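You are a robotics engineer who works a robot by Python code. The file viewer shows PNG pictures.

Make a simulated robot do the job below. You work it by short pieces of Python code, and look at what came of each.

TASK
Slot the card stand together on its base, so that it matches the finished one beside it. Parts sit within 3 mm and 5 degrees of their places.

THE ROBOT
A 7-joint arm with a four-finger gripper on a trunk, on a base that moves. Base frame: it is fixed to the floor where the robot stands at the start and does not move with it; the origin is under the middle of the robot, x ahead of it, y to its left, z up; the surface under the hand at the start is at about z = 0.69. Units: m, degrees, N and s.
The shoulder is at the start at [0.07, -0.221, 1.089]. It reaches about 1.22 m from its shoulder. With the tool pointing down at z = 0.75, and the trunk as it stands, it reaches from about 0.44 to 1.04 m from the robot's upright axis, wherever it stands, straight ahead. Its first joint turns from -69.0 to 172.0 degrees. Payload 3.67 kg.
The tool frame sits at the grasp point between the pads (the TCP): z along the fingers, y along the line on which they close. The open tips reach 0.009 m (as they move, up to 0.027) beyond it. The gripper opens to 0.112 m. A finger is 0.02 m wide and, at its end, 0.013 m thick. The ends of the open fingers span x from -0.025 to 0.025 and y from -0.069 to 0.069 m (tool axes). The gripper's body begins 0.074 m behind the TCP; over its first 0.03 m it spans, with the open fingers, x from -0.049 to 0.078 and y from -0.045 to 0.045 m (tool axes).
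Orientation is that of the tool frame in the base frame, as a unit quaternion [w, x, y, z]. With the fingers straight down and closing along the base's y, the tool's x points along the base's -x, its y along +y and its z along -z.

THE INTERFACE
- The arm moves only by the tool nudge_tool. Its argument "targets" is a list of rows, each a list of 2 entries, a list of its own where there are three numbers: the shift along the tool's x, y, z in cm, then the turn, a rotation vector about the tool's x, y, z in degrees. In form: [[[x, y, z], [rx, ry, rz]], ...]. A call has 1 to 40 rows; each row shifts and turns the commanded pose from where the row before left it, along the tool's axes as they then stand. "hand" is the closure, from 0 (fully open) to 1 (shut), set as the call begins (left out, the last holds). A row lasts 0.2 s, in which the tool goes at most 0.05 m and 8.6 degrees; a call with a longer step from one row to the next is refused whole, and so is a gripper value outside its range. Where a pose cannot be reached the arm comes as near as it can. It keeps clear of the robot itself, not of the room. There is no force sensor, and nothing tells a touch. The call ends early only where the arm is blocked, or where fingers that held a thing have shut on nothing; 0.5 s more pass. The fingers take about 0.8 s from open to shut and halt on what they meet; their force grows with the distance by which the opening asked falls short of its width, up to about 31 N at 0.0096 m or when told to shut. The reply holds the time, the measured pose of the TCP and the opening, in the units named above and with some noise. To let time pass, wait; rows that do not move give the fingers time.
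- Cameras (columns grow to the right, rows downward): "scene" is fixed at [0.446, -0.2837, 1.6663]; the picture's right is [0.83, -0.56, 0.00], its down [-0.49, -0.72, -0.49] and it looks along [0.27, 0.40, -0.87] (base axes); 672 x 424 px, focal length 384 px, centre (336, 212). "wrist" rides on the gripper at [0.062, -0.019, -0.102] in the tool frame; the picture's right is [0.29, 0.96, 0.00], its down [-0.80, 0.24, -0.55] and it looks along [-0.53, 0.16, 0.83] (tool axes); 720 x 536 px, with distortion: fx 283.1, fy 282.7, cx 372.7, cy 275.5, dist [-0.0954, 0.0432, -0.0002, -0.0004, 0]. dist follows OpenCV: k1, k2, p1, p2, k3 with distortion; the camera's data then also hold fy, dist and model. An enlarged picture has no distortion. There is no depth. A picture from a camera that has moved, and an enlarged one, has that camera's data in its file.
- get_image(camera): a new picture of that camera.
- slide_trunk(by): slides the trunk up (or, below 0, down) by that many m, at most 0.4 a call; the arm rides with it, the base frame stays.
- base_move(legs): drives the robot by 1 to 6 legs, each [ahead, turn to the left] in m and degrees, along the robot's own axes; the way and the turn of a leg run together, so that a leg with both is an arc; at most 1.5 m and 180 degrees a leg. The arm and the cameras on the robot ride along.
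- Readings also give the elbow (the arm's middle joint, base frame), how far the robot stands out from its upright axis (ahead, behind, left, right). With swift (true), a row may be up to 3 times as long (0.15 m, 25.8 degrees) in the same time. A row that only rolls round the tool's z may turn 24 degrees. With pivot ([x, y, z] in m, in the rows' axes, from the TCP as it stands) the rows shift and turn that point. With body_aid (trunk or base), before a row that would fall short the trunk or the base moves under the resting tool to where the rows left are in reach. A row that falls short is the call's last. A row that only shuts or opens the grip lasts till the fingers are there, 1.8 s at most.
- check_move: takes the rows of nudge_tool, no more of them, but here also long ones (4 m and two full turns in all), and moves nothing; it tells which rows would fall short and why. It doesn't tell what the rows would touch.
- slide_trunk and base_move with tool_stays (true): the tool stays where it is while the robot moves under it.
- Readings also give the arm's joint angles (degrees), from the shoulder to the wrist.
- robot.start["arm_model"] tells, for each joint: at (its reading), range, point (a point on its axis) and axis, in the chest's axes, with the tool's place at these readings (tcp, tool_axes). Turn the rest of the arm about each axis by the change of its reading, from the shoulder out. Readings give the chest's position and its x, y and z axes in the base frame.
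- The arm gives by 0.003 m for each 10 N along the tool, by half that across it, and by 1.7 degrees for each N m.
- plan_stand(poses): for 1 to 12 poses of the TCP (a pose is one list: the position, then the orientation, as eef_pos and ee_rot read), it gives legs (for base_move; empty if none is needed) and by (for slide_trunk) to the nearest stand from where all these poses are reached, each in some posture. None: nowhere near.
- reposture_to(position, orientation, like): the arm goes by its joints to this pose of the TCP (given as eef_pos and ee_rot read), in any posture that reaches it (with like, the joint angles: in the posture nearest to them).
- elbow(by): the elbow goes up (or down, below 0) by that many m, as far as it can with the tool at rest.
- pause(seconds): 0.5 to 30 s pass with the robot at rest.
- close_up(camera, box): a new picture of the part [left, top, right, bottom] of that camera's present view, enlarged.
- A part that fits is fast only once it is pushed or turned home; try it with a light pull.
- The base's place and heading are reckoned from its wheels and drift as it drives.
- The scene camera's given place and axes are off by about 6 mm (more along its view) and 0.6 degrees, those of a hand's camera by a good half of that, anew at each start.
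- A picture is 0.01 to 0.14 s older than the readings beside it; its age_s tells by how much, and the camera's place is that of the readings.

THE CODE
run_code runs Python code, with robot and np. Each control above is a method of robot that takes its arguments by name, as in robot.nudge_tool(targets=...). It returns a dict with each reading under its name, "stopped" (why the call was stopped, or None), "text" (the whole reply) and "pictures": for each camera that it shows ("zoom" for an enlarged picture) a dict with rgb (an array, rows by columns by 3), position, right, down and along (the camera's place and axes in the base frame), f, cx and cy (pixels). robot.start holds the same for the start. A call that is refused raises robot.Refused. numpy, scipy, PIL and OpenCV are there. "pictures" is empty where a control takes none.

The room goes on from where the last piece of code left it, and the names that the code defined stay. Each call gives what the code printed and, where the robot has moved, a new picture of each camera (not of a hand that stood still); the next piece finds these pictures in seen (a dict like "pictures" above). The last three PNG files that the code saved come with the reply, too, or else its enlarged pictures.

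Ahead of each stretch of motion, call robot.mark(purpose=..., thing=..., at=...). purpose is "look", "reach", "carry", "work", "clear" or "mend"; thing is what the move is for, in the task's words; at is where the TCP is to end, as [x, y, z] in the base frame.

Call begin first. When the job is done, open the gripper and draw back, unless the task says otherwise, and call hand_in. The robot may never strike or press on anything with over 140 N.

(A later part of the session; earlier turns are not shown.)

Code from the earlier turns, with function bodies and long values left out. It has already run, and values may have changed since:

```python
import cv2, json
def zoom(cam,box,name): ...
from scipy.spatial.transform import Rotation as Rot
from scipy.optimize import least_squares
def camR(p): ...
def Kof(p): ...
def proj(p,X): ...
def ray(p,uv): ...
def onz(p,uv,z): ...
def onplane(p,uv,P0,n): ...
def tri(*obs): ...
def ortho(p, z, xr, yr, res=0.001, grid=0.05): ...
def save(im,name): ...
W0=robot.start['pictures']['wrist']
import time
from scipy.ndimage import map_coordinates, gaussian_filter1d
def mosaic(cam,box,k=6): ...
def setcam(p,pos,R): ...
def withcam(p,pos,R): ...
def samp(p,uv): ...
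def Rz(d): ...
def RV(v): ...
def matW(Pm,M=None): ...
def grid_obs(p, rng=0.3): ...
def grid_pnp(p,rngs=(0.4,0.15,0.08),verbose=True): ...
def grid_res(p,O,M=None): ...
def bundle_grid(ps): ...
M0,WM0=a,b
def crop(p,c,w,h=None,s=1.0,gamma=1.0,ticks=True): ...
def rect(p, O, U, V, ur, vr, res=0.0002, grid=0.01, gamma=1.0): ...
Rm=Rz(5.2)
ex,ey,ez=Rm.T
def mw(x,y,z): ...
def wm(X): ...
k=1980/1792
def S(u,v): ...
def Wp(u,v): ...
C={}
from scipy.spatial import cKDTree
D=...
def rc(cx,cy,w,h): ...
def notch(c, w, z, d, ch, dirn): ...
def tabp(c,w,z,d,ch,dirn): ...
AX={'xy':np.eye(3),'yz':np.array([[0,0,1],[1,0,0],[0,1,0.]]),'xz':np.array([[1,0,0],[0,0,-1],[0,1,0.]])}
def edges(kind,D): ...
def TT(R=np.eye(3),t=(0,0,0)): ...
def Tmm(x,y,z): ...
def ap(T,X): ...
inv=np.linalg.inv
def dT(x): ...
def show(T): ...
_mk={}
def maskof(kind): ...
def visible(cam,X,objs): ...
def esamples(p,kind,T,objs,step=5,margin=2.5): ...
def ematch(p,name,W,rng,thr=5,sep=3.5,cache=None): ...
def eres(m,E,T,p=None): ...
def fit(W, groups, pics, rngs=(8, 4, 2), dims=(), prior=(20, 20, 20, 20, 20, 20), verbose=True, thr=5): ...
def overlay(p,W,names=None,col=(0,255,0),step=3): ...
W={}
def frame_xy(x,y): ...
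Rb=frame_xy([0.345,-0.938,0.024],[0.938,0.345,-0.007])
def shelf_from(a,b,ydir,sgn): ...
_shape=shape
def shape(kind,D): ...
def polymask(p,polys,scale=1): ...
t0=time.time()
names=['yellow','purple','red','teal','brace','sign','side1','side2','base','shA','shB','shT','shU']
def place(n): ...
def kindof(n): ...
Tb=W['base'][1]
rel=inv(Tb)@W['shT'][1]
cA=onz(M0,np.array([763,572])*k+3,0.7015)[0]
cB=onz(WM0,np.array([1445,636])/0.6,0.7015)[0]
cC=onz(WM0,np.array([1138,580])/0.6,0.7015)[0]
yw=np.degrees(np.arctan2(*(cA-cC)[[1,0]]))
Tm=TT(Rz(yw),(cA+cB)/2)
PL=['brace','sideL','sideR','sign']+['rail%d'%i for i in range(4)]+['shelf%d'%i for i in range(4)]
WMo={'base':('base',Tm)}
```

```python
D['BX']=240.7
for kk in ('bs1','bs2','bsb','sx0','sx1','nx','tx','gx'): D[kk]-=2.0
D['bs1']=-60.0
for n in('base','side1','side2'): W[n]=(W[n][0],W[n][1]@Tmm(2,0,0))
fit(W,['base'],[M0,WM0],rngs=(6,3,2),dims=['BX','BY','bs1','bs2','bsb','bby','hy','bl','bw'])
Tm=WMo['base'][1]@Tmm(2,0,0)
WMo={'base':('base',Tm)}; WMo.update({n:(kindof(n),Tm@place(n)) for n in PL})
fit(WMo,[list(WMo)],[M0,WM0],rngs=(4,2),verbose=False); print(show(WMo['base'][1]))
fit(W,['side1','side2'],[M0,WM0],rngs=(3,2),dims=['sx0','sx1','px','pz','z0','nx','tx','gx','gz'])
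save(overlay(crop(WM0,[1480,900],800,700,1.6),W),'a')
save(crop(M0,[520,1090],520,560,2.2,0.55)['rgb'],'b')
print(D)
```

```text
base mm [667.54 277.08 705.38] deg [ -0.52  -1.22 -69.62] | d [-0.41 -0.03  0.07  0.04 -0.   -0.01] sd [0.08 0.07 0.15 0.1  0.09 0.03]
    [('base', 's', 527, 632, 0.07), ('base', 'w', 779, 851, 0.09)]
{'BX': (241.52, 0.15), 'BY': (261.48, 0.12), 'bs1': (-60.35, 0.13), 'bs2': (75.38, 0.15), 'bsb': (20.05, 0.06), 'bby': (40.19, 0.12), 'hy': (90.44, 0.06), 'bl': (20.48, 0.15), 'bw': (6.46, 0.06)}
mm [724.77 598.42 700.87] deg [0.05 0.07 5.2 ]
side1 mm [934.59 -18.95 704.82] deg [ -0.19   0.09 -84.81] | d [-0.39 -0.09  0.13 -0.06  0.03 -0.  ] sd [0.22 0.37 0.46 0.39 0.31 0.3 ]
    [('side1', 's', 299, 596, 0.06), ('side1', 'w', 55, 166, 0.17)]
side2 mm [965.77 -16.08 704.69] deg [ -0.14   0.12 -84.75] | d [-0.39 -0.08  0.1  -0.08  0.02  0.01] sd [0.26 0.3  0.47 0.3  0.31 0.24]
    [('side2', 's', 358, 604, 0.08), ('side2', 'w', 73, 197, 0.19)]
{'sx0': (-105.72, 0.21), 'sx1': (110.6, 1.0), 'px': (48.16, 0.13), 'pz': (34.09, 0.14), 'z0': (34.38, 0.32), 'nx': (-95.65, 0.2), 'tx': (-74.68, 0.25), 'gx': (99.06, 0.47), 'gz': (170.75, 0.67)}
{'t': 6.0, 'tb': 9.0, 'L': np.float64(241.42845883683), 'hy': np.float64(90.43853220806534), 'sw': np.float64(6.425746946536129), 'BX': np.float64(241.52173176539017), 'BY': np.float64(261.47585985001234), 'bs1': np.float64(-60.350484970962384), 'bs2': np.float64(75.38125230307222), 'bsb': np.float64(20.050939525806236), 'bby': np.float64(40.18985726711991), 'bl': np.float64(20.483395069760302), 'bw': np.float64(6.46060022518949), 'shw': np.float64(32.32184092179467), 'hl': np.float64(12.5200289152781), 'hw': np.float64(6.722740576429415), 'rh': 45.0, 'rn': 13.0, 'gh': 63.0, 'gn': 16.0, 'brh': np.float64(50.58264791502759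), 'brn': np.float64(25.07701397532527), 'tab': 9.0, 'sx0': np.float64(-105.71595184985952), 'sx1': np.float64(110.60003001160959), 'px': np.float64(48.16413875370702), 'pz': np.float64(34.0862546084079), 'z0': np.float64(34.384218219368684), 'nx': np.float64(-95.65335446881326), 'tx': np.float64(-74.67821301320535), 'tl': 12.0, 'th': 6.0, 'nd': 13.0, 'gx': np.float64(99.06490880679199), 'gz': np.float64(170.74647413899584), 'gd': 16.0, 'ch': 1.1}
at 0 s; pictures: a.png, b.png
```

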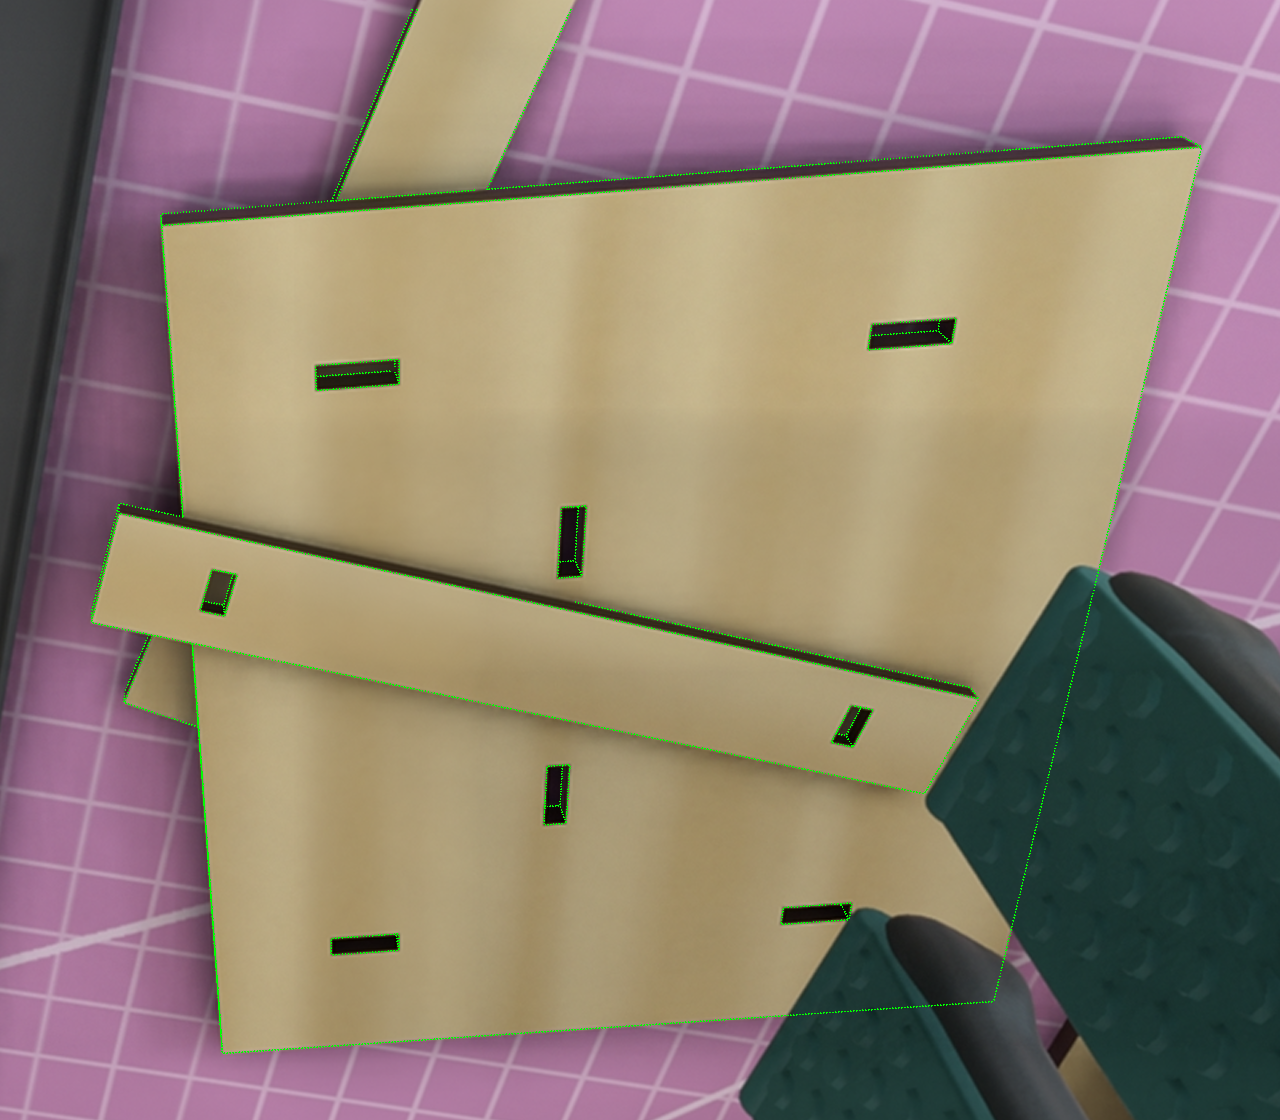

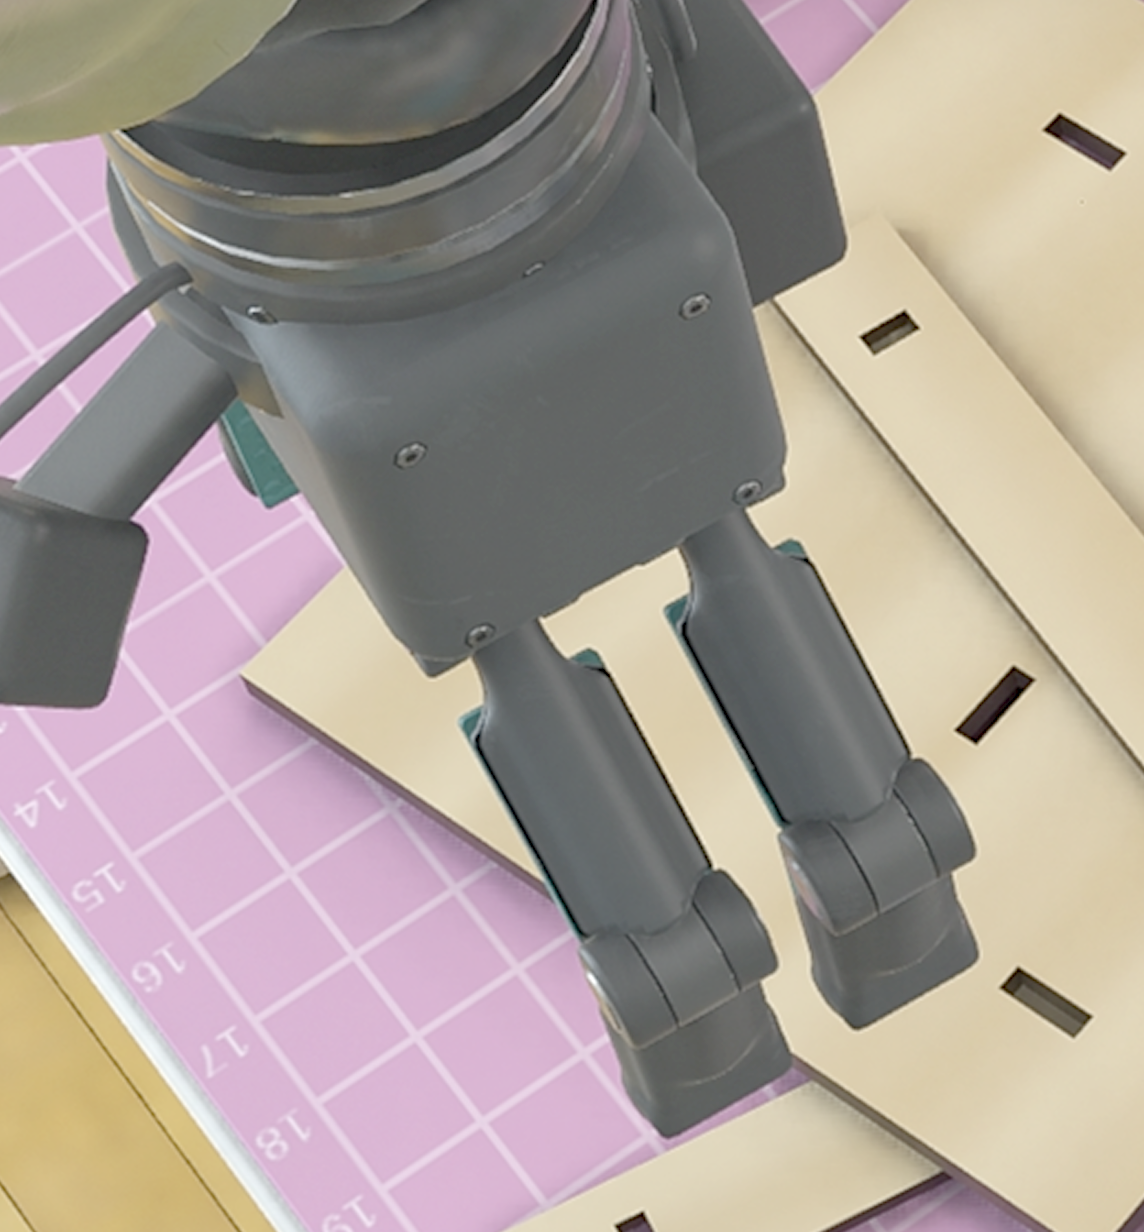

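```python
from scipy.spatial.transform import Slerp
from scipy.ndimage import uniform_filter1d
RD=np.diag([-1.,1,-1])
def pose(p,psi): return TT(Rz(psi)@RD,p)
def Tread(r):
    q=r['ee_rot']; return TT(Rot.from_quat([q[1],q[2],q[3],q[0]]).as_matrix(),r['eef_pos'])
def up(T,dz): return TT(t=(0,0,dz))@T
def showt(T): return show(T@TT(RD))
AM=robot.start['arm_model']
def fk(r):
    T=np.eye(4)
    for a0,a1,pt,ax in zip(AM['at'],r['joint angles'],AM['point'],AM['axis']):
        R=RV(np.array(ax)/np.linalg.norm(ax)*np.radians(a1-a0)); T=T@TT(R,np.array(pt)-R@np.array(pt))
    return TT(np.array(r['chest axes']).T,r['chest position'])@T@TT(np.array(AM['tool_axes']).T,AM['tcp'])
def plan(T0,wps,vmax=0.045,acc=0.014,vend=0.004,blend=0.04,rmax=8.0):
    Ts=[T0]+list(wps); P=np.array([T[:3,3] for T in Ts]); Rs=Rot.from_matrix([T[:3,:3] for T in Ts])
    Q=Rs.as_quat()
    for i in range(1,len(Q)):
        if Q[i]@Q[i-1]<0: Q[i]*=-1
    Z=np.c_[P,Q]; ln=np.maximum(np.linalg.norm(np.diff(P,axis=0),axis=1),1e-6)
    bl=np.broadcast_to(blend,(max(len(Z)-2,1),)); pts=[Z[:1]]; cur=Z[0]; u=np.linspace(0,1,60)[1:,None]
    for i in range(1,len(Z)-1):
        A=Z[i]+(Z[i-1]-Z[i])*min(bl[i-1]/ln[i-1],0.5 if i>1 else 0.95); B=Z[i]+(Z[i+1]-Z[i])*min(bl[i-1]/ln[i],0.5 if i<len(Z)-2 else 0.95)
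        pts+=[cur+(A-cur)*u,(1-u)**2*A+2*u*(1-u)*Z[i]+u*u*B]; cur=B
    pts.append(cur+(Z[-1]-cur)*u); Z=np.concatenate(pts); Rr=Rot.from_quat(Z[:,3:])
    ds=np.maximum(np.linalg.norm(np.diff(Z[:,:3],axis=0),axis=1),np.degrees((Rr[:-1].inv()*Rr[1:]).magnitude())/rmax*0.045)+1e-9
    s=np.r_[0,np.cumsum(ds)]; n=1
    while True:
        i=np.arange(n); v=np.minimum(vmax,np.minimum(vend+acc*(i+0.3),vend+acc*(n-1-i)))
        if v.sum()>=s[-1]: break
        n+=1
    ss=np.cumsum(v)*s[-1]/v.sum()
    Zi=np.array([np.interp(ss,s,Z[:,j]) for j in range(7)]).T
    return [TT(Rot.from_quat(z[3:]).as_matrix(),z[:3]) for z in Zi]
def rows_of(T0,Ts):
    rows=[]
    for T in Ts:
        d=inv(T0)@T; rows.append([[float(v) for v in d[:3,3]*100],[float(v) for v in np.degrees(Rot.from_matrix(d[:3,:3]).as_rotvec())]]); T0=T
    return rows
ST=dict(cmd=pose([0.5266,0.1021,1.0328],0),r=robot.start); LOG=[]
ZR=[[0,0,0],[0,0,0]]
def send(Ts,hand=None,extra=0,quiet=False):
    rows=rows_of(ST['cmd'],Ts)+[ZR]*extra
    kw={} if hand is None else dict(hand=float(hand))
    r=robot.nudge_tool(targets=rows,**kw)
    if len(Ts): ST['cmd']=Ts[-1]
    ST['r']=r; LOG.append((ST['cmd'].copy(),r))
    if not quiet or r['stopped']:
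        print('t',r['t'],'rows',len(rows),'stopped',r['stopped'],'grip',r['grip_width'],'| cmd',showt(ST['cmd']),'| read',showt(Tread(r)),'| j',r['joint angles'],'chest z',r['chest position'][2])
    return r
def go(wps,hand=None,extra=0,**kw): return send(plan(ST['cmd'],wps,**kw),hand,extra)
def chk(wps,T0=None):
    print(robot.check_move(targets=rows_of(ST['cmd'],wps))['text'])
def wid(w): return 1-w/0.112
print(showt(fk(robot.start)))
print(show(inv(ST['cmd'])@TT(WM0['raw'][1],WM0['raw'][0])))
print('tray',[wm(onz(M0,np.array(u)*k+3,0.6925+0.012)[0]) for u in [(560,1380),(900,1135),(1255,878)]],[wm(onz(WM0,np.array(u)/0.6,0.6925+0.012)[0]) for u in [(705,255),(668,480),(615,790)]])
chk([pose([0.669,0.249,0.734],92.5),pose([0.70,-0.04,0.738],95.2),pose([0.51,0.18,0.72],-4.3),pose([0.45,0.11,0.72],5),pose([0.40,0.105,0.72],5),pose([0.36,0.1,0.72],5)])
chk([pose([0.9,0.2,0.72],95.2),pose([0.966,-0.04,0.80],95.2),pose([0.966,-0.04,0.98],95.2),pose([0.55,0.25,0.8],100),pose([0.65,0.38,0.76],10),pose([0.65,0.18,0.92],10)])
```

```text
mm [ 527.68  101.19 1033.15] deg [-0.   -0.03  0.06]
mm [  62.   -19.2 -102.5] deg [-33.62   0.05  73.25]
tray [array([  17.6046, -105.542 ,   12.    ]), array([ 229.6559, -105.9977,   12.    ]), array([ 482.4123, -105.9679,   12.    ])] [array([  18.5231, -106.8634,   12.    ]), array([ 153.3816, -106.2062,   12.    ]), array([ 456.0253, -106.5336,   12.    ])]
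every row is in reach
every row is in reach
at 0 s; pictures: scene, wrist
```

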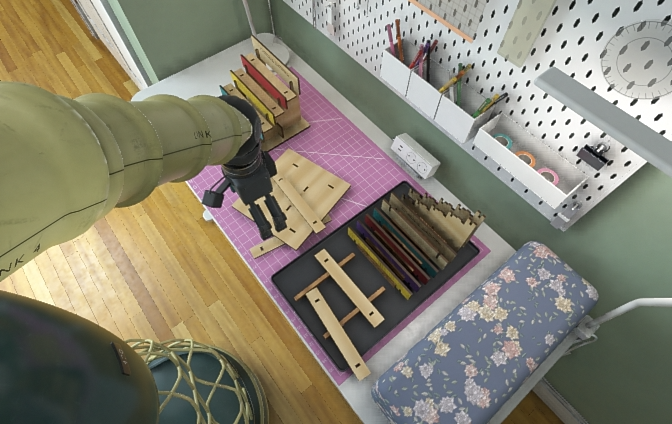

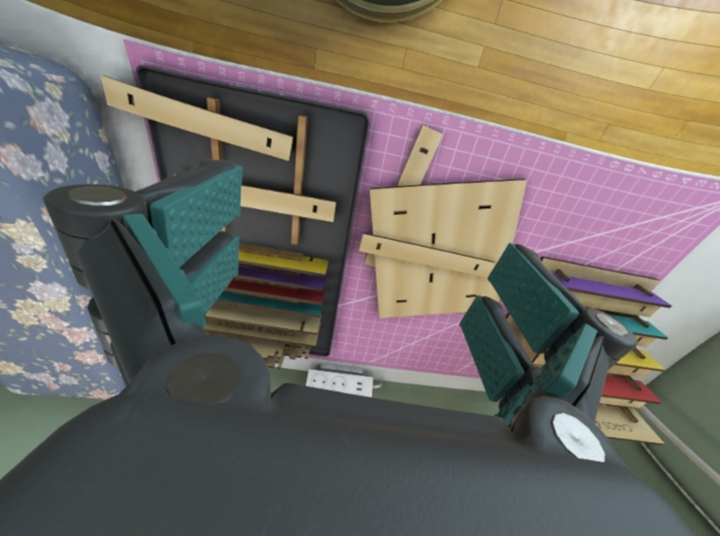

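```python
def gpose(Tp,x,y,z,psi): return Tp@pose(np.array([x,y,z])*1e-3,psi)
G=gpose(W['shT'][1],0,0,27+22,90)
robot.mark(purpose='reach',thing='shelf lying on the base',at=[float(v) for v in gpose(W['shT'][1],0,0,28,90)[:3,3]])
r=go([up(G,0.06),G],hand=wid(0.048))
print(r['text']); print(showt(fk(r)))
p=r['pictures']['wrist']; print(show(inv(Tread(r))@TT(camR(p),p['position'])))
p=W0; print(show(inv(Tread(robot.start))@TT(camR(p),p['position'])))
```

```text
t 3.5 rows 16 stopped None grip 0.0474 | cmd mm [669.13 250.14 755.03] deg [-0.04  1.31 92.47] | read mm [672.2 249.8 754.2] deg [-0.14  1.14 92.51] | j [116.4, -12.5, 44.2, 87.3, -50.6, -47.7, -20.1] chest z 1.0889
t: 3.5
eef_pos: [0.6722, 0.2498, 0.7542]
ee_rot: [0.006, 0.722, -0.691, 0.008]
grip_width: 0.0474
joint angles: [116.4, -12.5, 44.2, 87.3, -50.6, -47.7, -20.1]
elbow: [0.5303, -0.0837, 1.2904]
joints allow a turn about the tool's z of: [60.0, -160.0]
trunk travel left (down, up): [-0.537, 0.303]
robot x, y, heading: [-0.0021, 0.0002, 0.2]
stands out: [0.729, 0.28, 0.32, 0.301]
chest position: [0.0005, 0.0006, 1.0889]
chest axes: [[1.0, 0.0, -0.0002], [0.0, 1.0, 0.0], [0.0002, 0.0, 1.0]]
mm [671.5  249.74 754.19] deg [-0.04  1.27 92.52]
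Traceback (most recent call last):
  File "code18", line 7, in <module>
    p=r['pictures']['wrist']; print(show(inv(Tread(r))@TT(camR(p),p['position'])))
      ~~~~~~~~~~~~~^^^^^^^^^
KeyError: 'wrist'
at 4 s; pictures: scene, wrist
```

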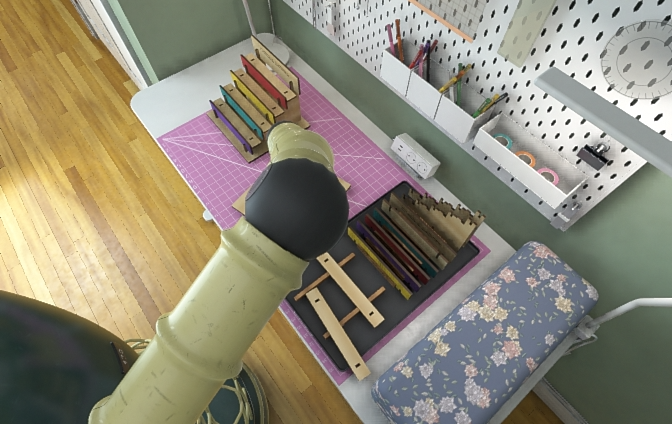

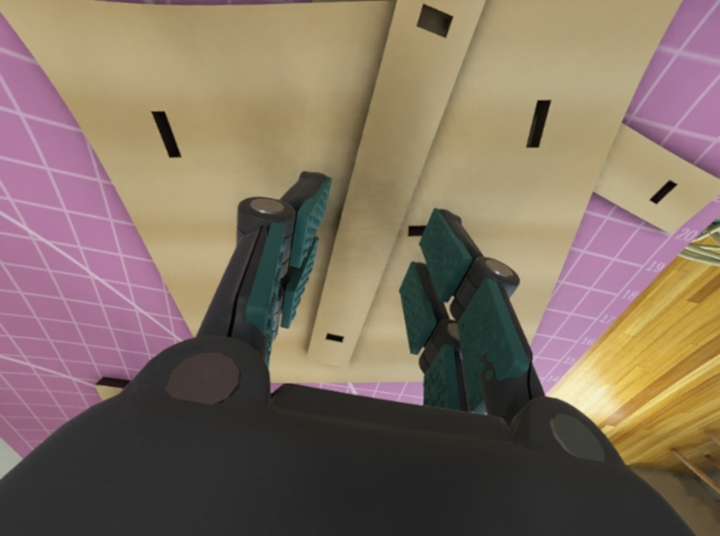

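```python
def Tc(p): return TT(camR(p),p['position'])
def setT(p,T): return setcam(p,T[:3,3].copy(),T[:3,:3])
def withT(p,T): return setT(dict(p),T)
def Traw(p): return TT(p['raw'][1],p['raw'][0])
def fitall(p,W,names,free=(),rngs=(8,4,2),grid=True,prior=(20,20,20,20,20,20),cprior=(20,)*6,verbose=True,thr=5,others=()):
    # camera pose of p (plus poses of free groups) from the grid and the edges of named parts
    groups=[[g] if isinstance(g,str) else list(g) for g in free]; ng=len(groups)
    alln=list(dict.fromkeys(list(names)+[n for g in groups for n in g]))
    T0={n:W[n][1].copy() for n in alln}; C0=Tc(p); x=np.zeros(6+6*ng)
    pr=np.r_[cprior,np.broadcast_to(prior,(ng,6)).ravel()]
    E={n:edges(W[n][0],D) for n in alln}
    def un(x):
        Ts=dict(T0)
        for i,g in enumerate(groups):
            A=T0[g[0]]@dT(x[6+6*i:12+6*i])@inv(T0[g[0]])
            for n in g: Ts[n]=A@T0[n]
        return C0@dT(x[:6]),Ts
    for rng in rngs:
        ca={}; ms=[ematch(p,n,W,rng,thr=thr,cache=ca) for n in alln]
        for o in others:
            ca={}; ms+=[ematch(o,n,W,rng,thr=thr,cache=ca) for g in groups for n in g]
        ms=[m for m in ms if m is not None and len(m['ids'])]
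        O=grid_obs(p,0.1) if grid else np.zeros((0,4))
        def f(x):
            Cm,Ts=un(x); q=withT(p,Cm)
            return np.concatenate([eres(m,E[m['name']],Ts[m['name']],q if m['p'] is p else None) for m in ms]+([grid_res(q,O)*6] if len(O) else []))
        gw=np.r_[np.ones(sum(len(m['ids']) for m in ms)),np.full(len(O),3.)]
        for sc in (rng/2,rng/4,max(rng/8,0.3)):
            w=gw/np.sqrt(1+(f(x)/sc)**2)
            s=least_squares(lambda x:np.r_[f(x)*w,x/pr],x,max_nfev=4); x=s.x
        Cm,Ts=un(x); setT(p,Cm)
        for n in Ts: W[n]=(W[n][0],Ts[n])
    sd=np.sqrt(np.diag(inv(s.jac.T@s.jac)))
    if verbose:
        print('cam d',x[:6].round(2),'sd',sd[:6].round(2),'grid',len(O),round(float(np.median(abs(grid_res(p,O)))),3) if len(O) else '')
        for i,g in enumerate(groups): print(' ',g[0],show(W[g[0]][1]),'| d',x[6+6*i:12+6*i].round(2),'sd',sd[6+6*i:12+6*i].round(2))
        print('   ',' '.join('%s/%s %d/%d %.2f;'%(m['name'],m['p']['cam'][0],len(m['ids']),m['tot'],np.median(abs(eres(m,E[m['name']],W[m['name']][1])))) for m in ms))
    return ms
P1=mosaic('wrist',[0,0,720,420],2.6)
print(show(inv(Tread(r))@Traw(P1)))
P1=grid_pnp(P1); print(show(Tc(P1)))
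fitall(P1,W,[],free=['base','shT','shU'])
HE=[(robot.start,Traw(WM0),Tc(WM0),pose([0.5266,0.1021,1.0328],0)),(r,Traw(P1),Tc(P1),ST['cmd'])]
save(overlay(P1,W),'a')
f1=crop(P1,np.array([P1['cx'],P1['cy']])+[0,-60],760,560,2,0.7); save(f1['rgb'],'b')
```

```text
mm [  62.83  -16.3  -103.63] deg [-33.54   0.11  73.15]
grid n 217 mad mm 0.013 dpos [-2.7082  3.2941 -3.155 ] drot [ 0.0363  0.153  -0.3611] sd [0.0077 0.004  0.0034 0.0189 0.0197 0.0138]
mm [688.19 193.09 855.95] deg [ 147.51   -0.44 -161.  ]
cam d [ 0.    0.01 -0.    0.01 -0.   -0.  ] sd [0.02 0.02 0.01 0.01 0.01 0.  ] grid 210 0.011
  base mm [667.59 277.22 705.35] deg [ -0.59  -1.23 -69.61] | d [-0.12  0.09 -0.02 -0.12 -0.02  0.01] sd [0.02 0.05 0.02 0.04 0.02 0.02]
  shT mm [669.55 249.38 706.96] deg [-2.11 -3.    2.74] | d [ 0.35  0.33  0.93 -1.38 -5.17  0.31] sd [0.1  0.13 0.31 0.46 2.09 0.13]
  shU mm [602.48 171.63 692.82] deg [-0.09  0.01 85.73] | d [ 0.07 -0.11  0.34 -0.09  0.86  0.04] sd [0.29 0.74 0.96 0.42 0.65 0.16]
    base/w 770/1300 0.09; shT/w 283/751 0.05; shU/w 120/257 0.03;
at 4 s; pictures: a.png, b.png
```

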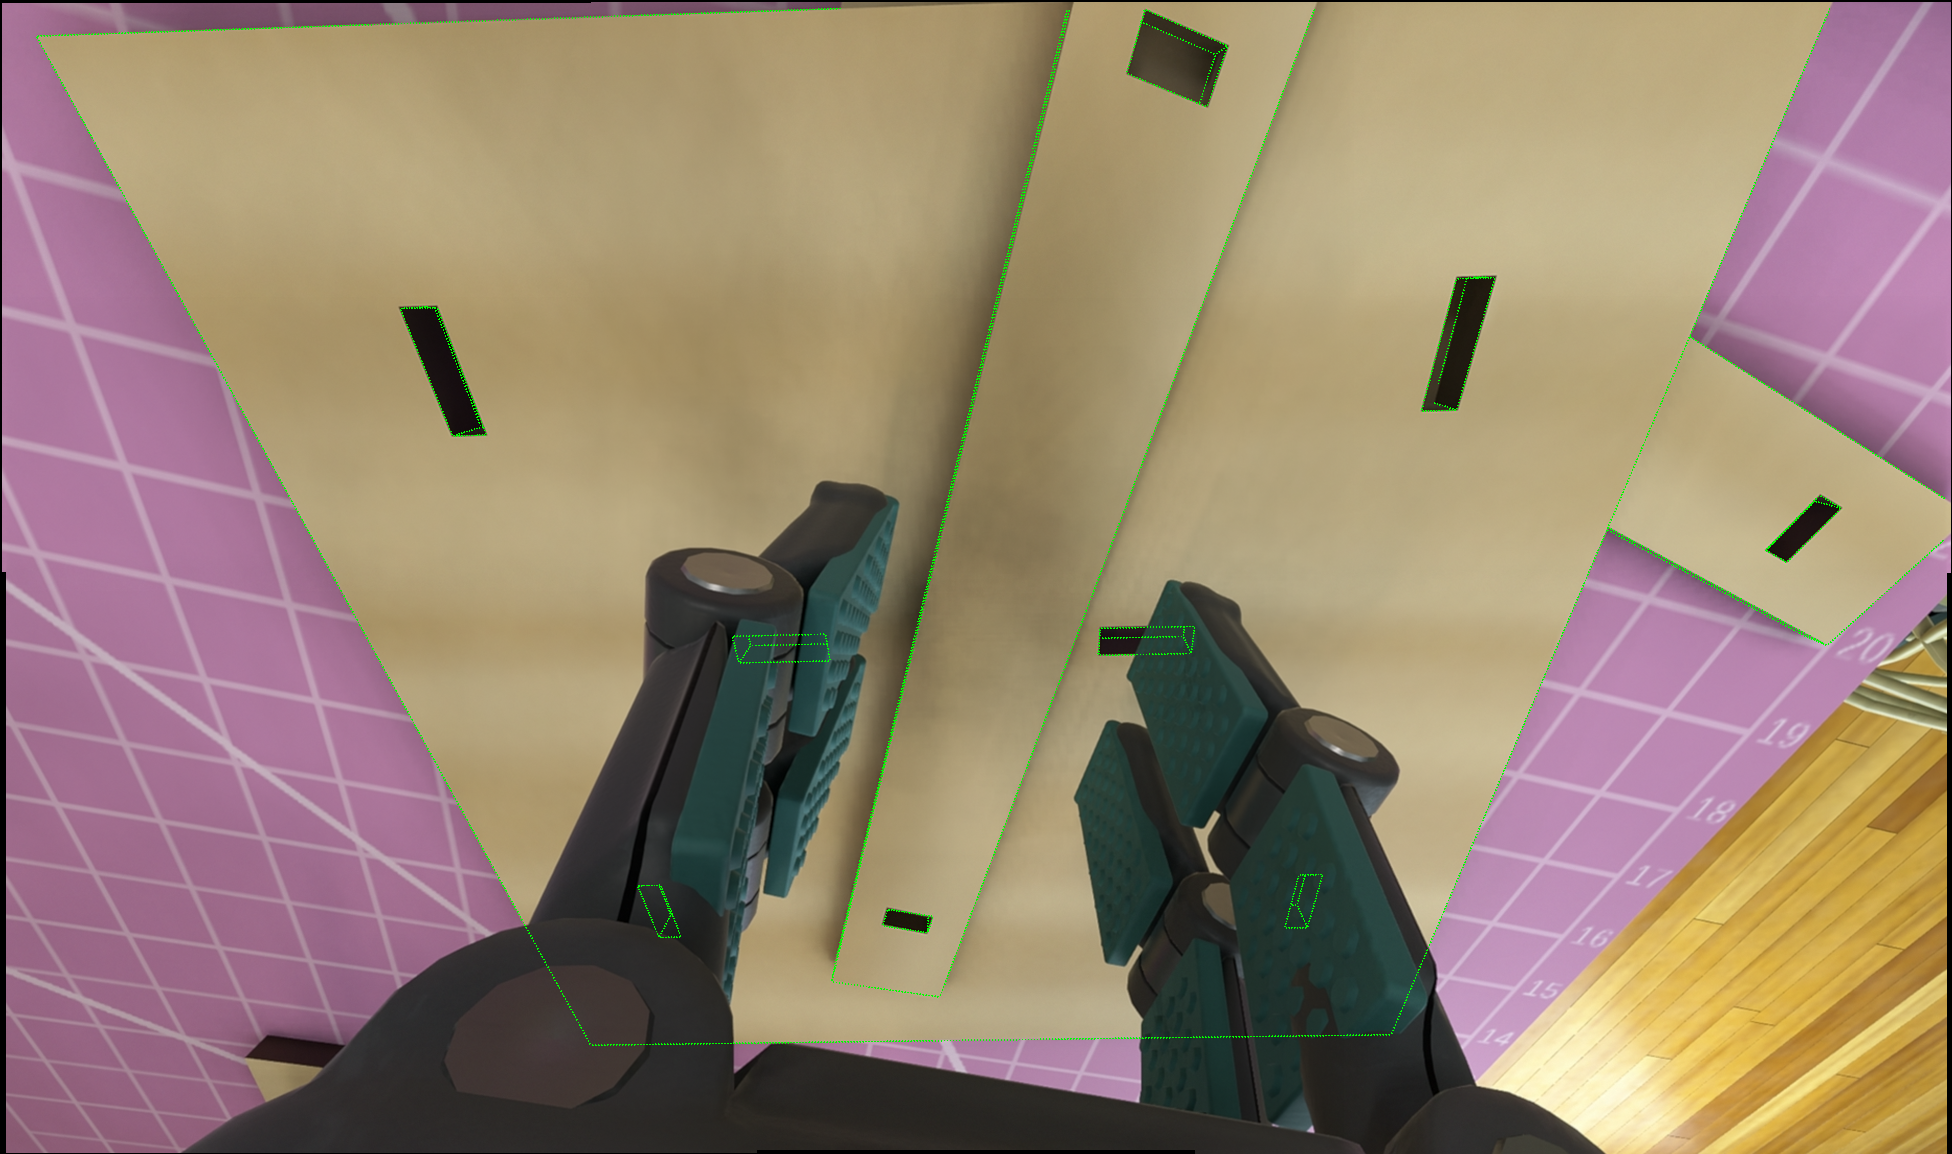

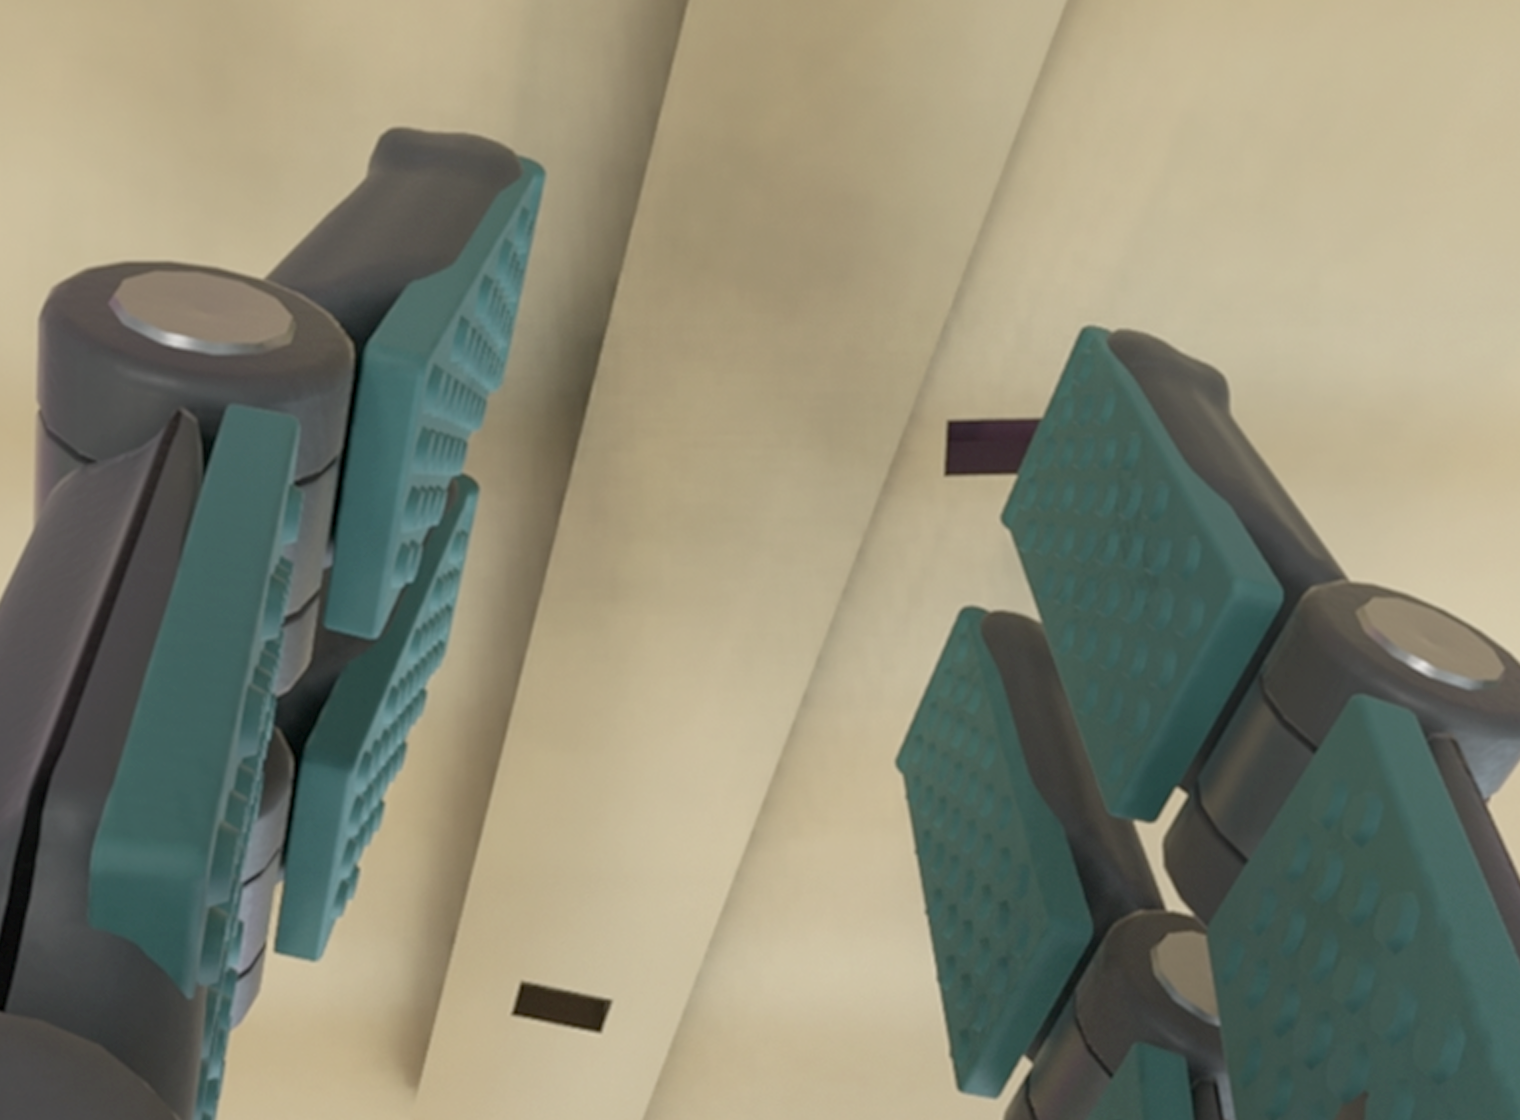

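```python
f0=crop(WM0,[1170,900],1300,760,1.3,0.7); save(f0['rgb'],'a')
Tb=W['base'][1]; W['shT']=('shelf',Tb@TT(Rz(72.09),[0.02848,-0.00824,0]))
X0=inv(fk(robot.start))@Traw(WM0); print(show(X0))
print(show(inv(ST['cmd'])@Traw(P1)))
print(seen['wrist']['position'],P1['raw'][0])
```

```text
mm [  63.05  -18.24 -102.18] deg [-33.6    0.06  73.31]
mm [  63.59  -19.22 -102.63] deg [-33.68  -0.03  73.11]
[0.6909 0.1898 0.8591] [0.6909 0.1898 0.8591]
at 4 s; pictures: a.png
```

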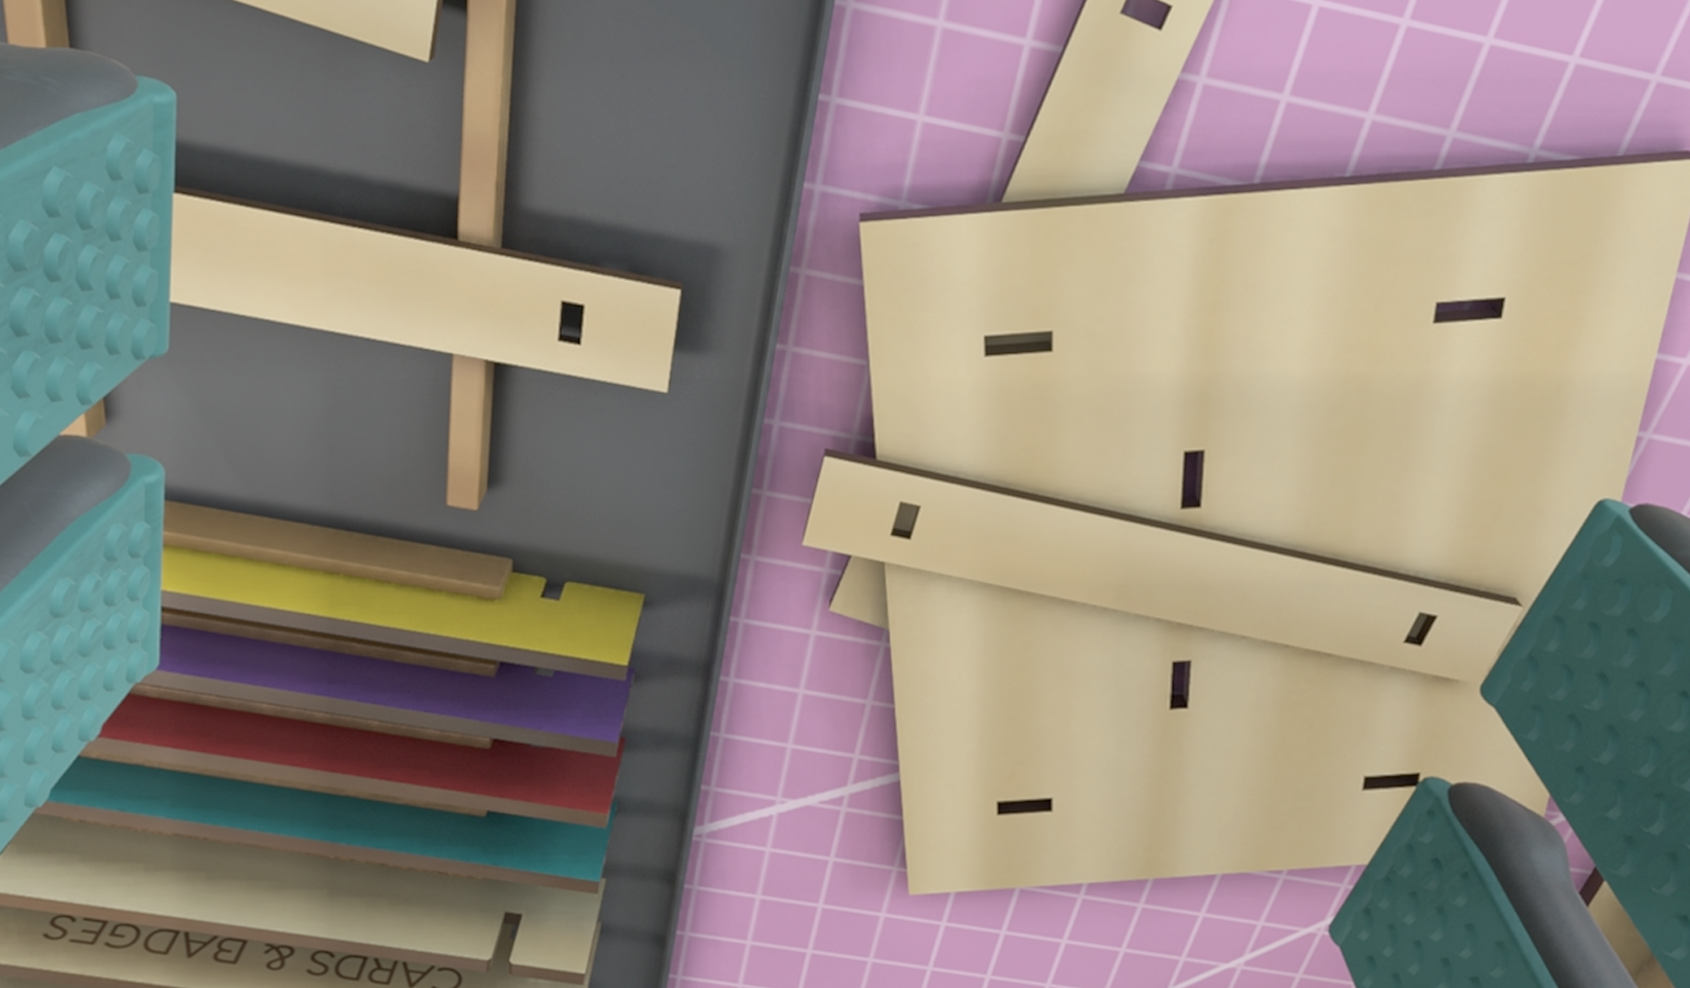

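```python
XN=TT(Rot.from_euler('xyz',[-33.6,0.05,73.25],degrees=True).as_matrix(),[0.062,-0.019,-0.1023])
u0=np.array([(176,90),(168,352),(164,464),(159,667),(1602,499),(1480,692),(1425,777),(1328,929)],float)
u1=np.array([(546,168),(501,386),(480,483),(446,641),(1085,327),(1001,520),(961,608),(895,765)],float)
def padres(x):
    X=TT(t=x[:3]*1e-3)@XN@TT(RV(x[3:6]*1e-2)); a_,b_,e,z1,w1=x[6:11]
    out=[]
    for f,u,w,z in((f0,u0,112,8.8),(f1,u1,w1,z1)):
        P=np.array([(xx,s*(w/2+e),z) for s in(-1,1) for xx in(a_,b_,-b_,-a_)])*1e-3
        out.append((proj(withT(f,X),P)-u).ravel()/2)
    return np.r_[np.concatenate(out),x[:3]/3,x[3:6]/0.6,(a_-24.7)/0.5,(e-0.7)/0.6,(w1-47.5)/0.4]
s=least_squares(padres,np.r_[np.zeros(6),25,5,0.5,26,47.4]); print(s.x,'\n',np.sqrt(np.diag(inv(s.jac.T@s.jac))),'\n',s.fun.round(1))
xp=s.x.copy()
XC=TT(t=xp[:3]*1e-3)@XN@TT(RV(xp[3:6]*1e-2))
for r_,raw,cam,cmd in HE:
    print('cmd',showt(cmd),'\nraw',showt(raw@inv(XN)),'\nvis',showt(cam@inv(XC)))
```

```text
[-1.0658  2.2741  2.9023 -0.1562 -0.0782  0.4841 24.9301  5.0221  0.5181 26.077  47.3714] 
 [0.5431 0.5413 0.6608 0.392  0.3698 0.1215 0.1525 0.0749 0.2996 0.2686 0.331 ] 
 [ 0.2  0.4  0.1 -0.3  0.2  0.6 -0.4 -1.9 -0.5  0.9 -0.5  0.3 -0.1  0.6  0.4  0.2  0.2 -0.4 -0.1 -1.   0.2 -1.1 -0.8  5.6 -0.3 -0.4 -0.1 -0.4  1.1 -1.   0.7
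 -2.3 -0.4  0.8  1.  -0.3 -0.1  0.8  0.5 -0.3 -0.3]
cmd mm [ 526.6  102.1 1032.8] deg [0. 0. 0.] 
raw mm [ 526.64  101.91 1033.03] deg [ 0.01 -0.02 -0.  ] 
vis mm [ 525.25  102.13 1034.34] deg [-0.02  0.01 -0.01]
cmd mm [669.13 250.14 755.03] deg [-0.04  1.31 92.47] 
raw mm [669.36 248.69 755.48] deg [-0.09  1.22 92.61] 
vis mm [669.03 251.11 755.25] deg [-0.08  1.23 92.51]
at 4 s; pictures: none, as the robot has not moved
```

```python
OFF=dict(dp=np.zeros(3),dR=np.eye(3))
def setoff(V):
    OFF['dp']=ST['cmd'][:3,3]-V[:3,3]; OFF['dR']=ST['cmd'][:3,:3]@V[:3,:3].T
def toc(T): return TT(OFF['dR']@T[:3,:3],T[:3,3]+OFF['dp'])
def gow(wps,**kw): return go([toc(T) for T in wps],**kw)
def mark(p,t,T): robot.mark(purpose=p,thing=t,at=[round(float(v),4) for v in toc(T)[:3,3]])
def grip(w,quiet=False): return send([],hand=min(1,max(0,wid(w))),extra=1,quiet=quiet)
setoff(Tc(P1)@inv(XC))
G=gpose(W['shT'][1],0,0,28.2,90)
gow([G],acc=0.006,vend=0.003)
grip(0.025)
def look(box=[0,0,720,420],k=2.6,grid=True):
    p=mosaic('wrist',box,k)
    setT(p,TT(t=OFF.get('raw',np.zeros(3)))@Traw(p)@inv(XN)@XC)
    if grid:
        p=grid_pnp(p,rngs=(0.25,0.1),verbose=False); print('grid',len(p['gobs']),np.median(abs(grid_res(p,p['gobs']))).round(3)); note_pose(p)
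    return p
def note_pose(p):
    V=Tc(p)@inv(XC); Rw=Traw(p)@inv(XN); HE.append((ST['r'],Traw(p),Tc(p),ST['cmd'].copy())); OFF['raw']=V[:3,3]-Rw[:3,3]; ST['V']=V
    print('cmd',showt(ST['cmd']),'\nraw',showt(Rw),'\nvis',showt(V))
P=look(); save(cv2.resize(overlay(P,W),None,fx=0.6,fy=0.6,interpolation=cv2.INTER_AREA),'a')
```

```text
t 4.8 rows 4 stopped None grip 0.0474 | cmd mm [669.95 247.36 734.02] deg [ 0.22  1.44 92.43] | read mm [671.9 247.  732.6] deg [ 0.28  1.7  92.6 ] | j [114.9, -13.3, 42.9, 86.5, -50.8, -46.9, -20.1] chest z 1.0889
t 5.3 rows 1 stopped None grip 0.0319 | cmd mm [669.95 247.36 734.02] deg [ 0.22  1.44 92.43] | read mm [672.4 247.  733.1] deg [ 0.28  1.7  92.6 ] | j [114.9, -13.2, 43.0, 86.5, -50.8, -46.9, -20.2] chest z 1.0889
grid 137 0.009
cmd mm [669.95 247.36 734.02] deg [ 0.22  1.44 92.43] 
raw mm [671.37 247.73 734.94] deg [ 0.18  1.53 92.55] 
vis mm [669.94 248.73 734.53] deg [ 0.21  1.6  92.44]
at 5 s; pictures: scene, wrist, a.png
```

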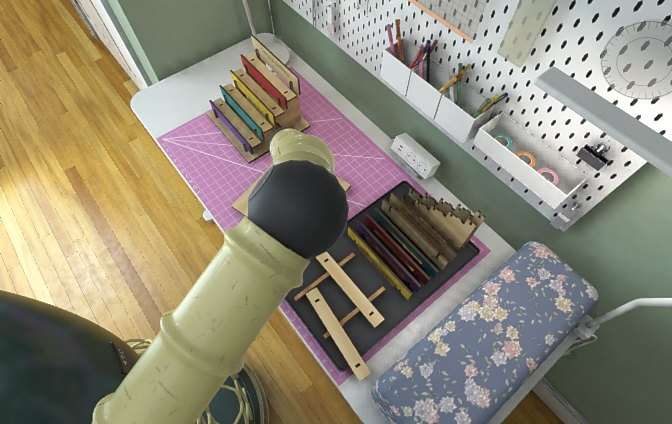

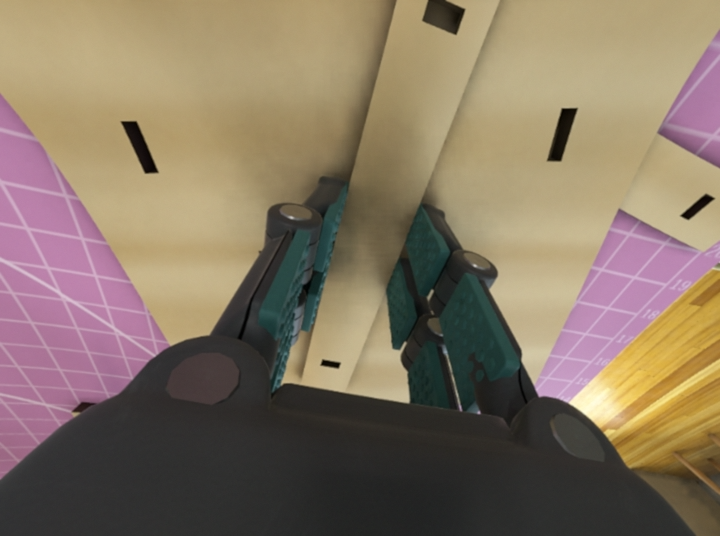

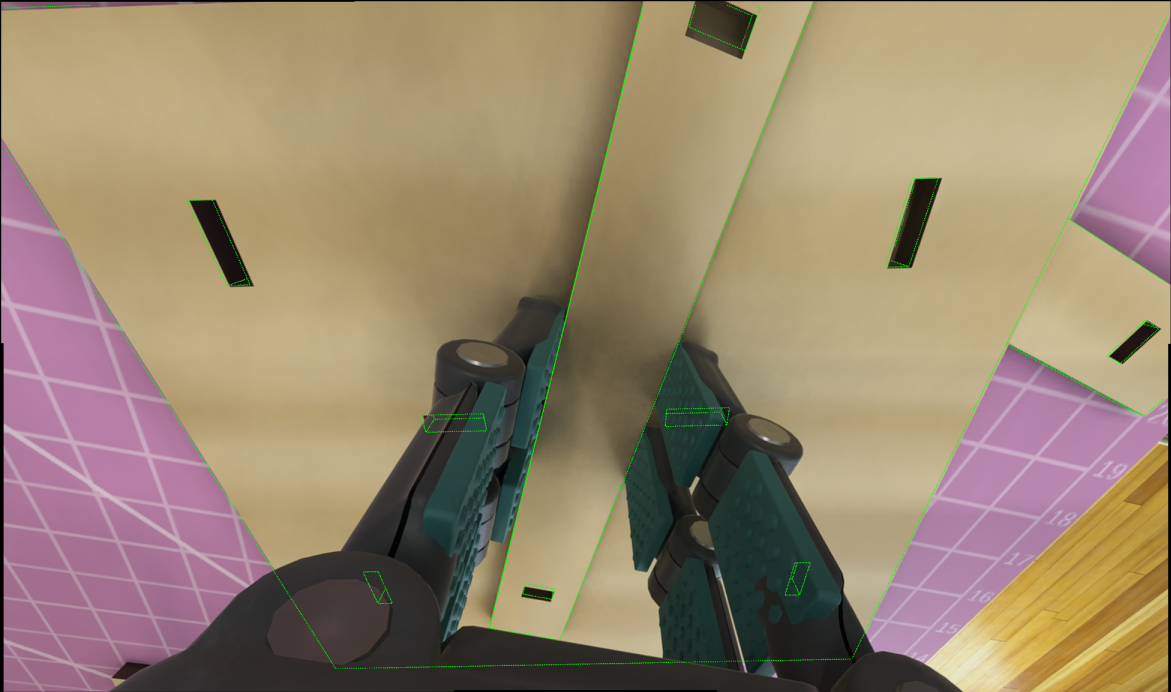

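```python
BODY=(np.array([(-300,1500),(170,1140),(315,1068),(390,985),(470,930),(570,908),(680,930),(735,985),(745,1050),(775,1035),(1350,1125),(1375,1140),(1430,1088),(1490,1078),(1570,1100),(1640,1150),(2100,1600)],float)-[P1['cx'],P1['cy']])/P1['f']
def ztip(w): return 27-55+np.sqrt(55**2-(w/2-15.2)**2)
import itertools
def fingerhulls(w):
    zt=ztip(w); H=[]
    for s in(-1,1):
        for xs in((4,26),(-26,-4)):
            H.append([(x,s*y,z) for x in xs for y,z in((w/2-0.3,zt+0.7),(w/2+14,zt+0.7),(w/2-0.3,zt-34),(w/2+18,zt-34))])
            H.append([(x*1.04,s*(w/2+13.5+10.5*np.cos(a)),zt-38+10.5*np.sin(a)) for x in xs for a in np.arange(0,6.28,0.5)])
            H.append([(x,s*y,z) for x in xs for y,z in((w/2+2,zt-41),(w/2+22,zt-41),(17,-72),(38,-72))])
    return [np.array(h)*1e-3 for h in H]
def handmask(p,w=None):
    w=ST['r']['grip_width']*1000 if w is None else w
    m=np.ones(p['rgb'].shape[:2],np.uint8)
    cv2.fillPoly(m,[np.round(BODY*p['f']+[p['cx'],p['cy']]).astype(np.int32)],0)
    q=withT(p,XC)
    for h in fingerhulls(w): cv2.fillConvexPoly(m,cv2.convexHull(np.round(proj(q,h)).astype(np.int32)),0)
    p['mask']=m; return p
def view(p,W,name='a',s=0.6,names=None):
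    im=overlay(p,W,names)
    if p.get('mask') is not None:
        cn,_=cv2.findContours(1-p['mask'],cv2.RETR_LIST,cv2.CHAIN_APPROX_SIMPLE); cv2.drawContours(im,cn,-1,(255,60,60),1)
    save(cv2.resize(im,None,fx=s,fy=s,interpolation=cv2.INTER_AREA),name)
handmask(P)
fitall(P,W,[],free=['base','shT'],rngs=(20,10,4,2),prior=(3,3,1,1,0.3,2))
print(show(inv(ST['V'])@W['shT'][1]))
view(P,W)
print([wm(onz(M0,np.array(u)*k+3,0.6925+0.018)[0]) for u in [(997,1271),(1162,1454),(680,1515),(840,1722)]])
```

```text
cam d [-0.01 -0.   -0.    0.    0.   -0.  ] sd [0.03 0.02 0.01 0.01 0.01 0.  ] grid 137 0.009
  base mm [666.66 277.25 705.36] deg [ -0.55  -1.22 -69.6 ] | d [-0.35 -0.86  0.    0.07  0.03  0.02] sd [0.02 0.06 0.02 0.04 0.03 0.02]
  shT mm [669.95 249.03 705.99] deg [-1.12  0.12  2.45] | d [ 0.23  1.36 -0.03  0.41 -0.1  -0.03] sd [0.03 0.03 0.05 0.08 0.28 0.02]
    base/w 537/638 0.08; shT/w 428/457 0.12;
mm [-1.1  -0.12 28.52] deg [-179.52    0.08  -90.01]
[array([ 217.9808, -197.0424,   18.    ]), array([ 218.5367, -317.6543,   18.    ]), array([  23.1858, -197.8373,   18.    ]), array([  23.5505, -318.5413,   18.    ])]
at 5 s; pictures: a.png
```

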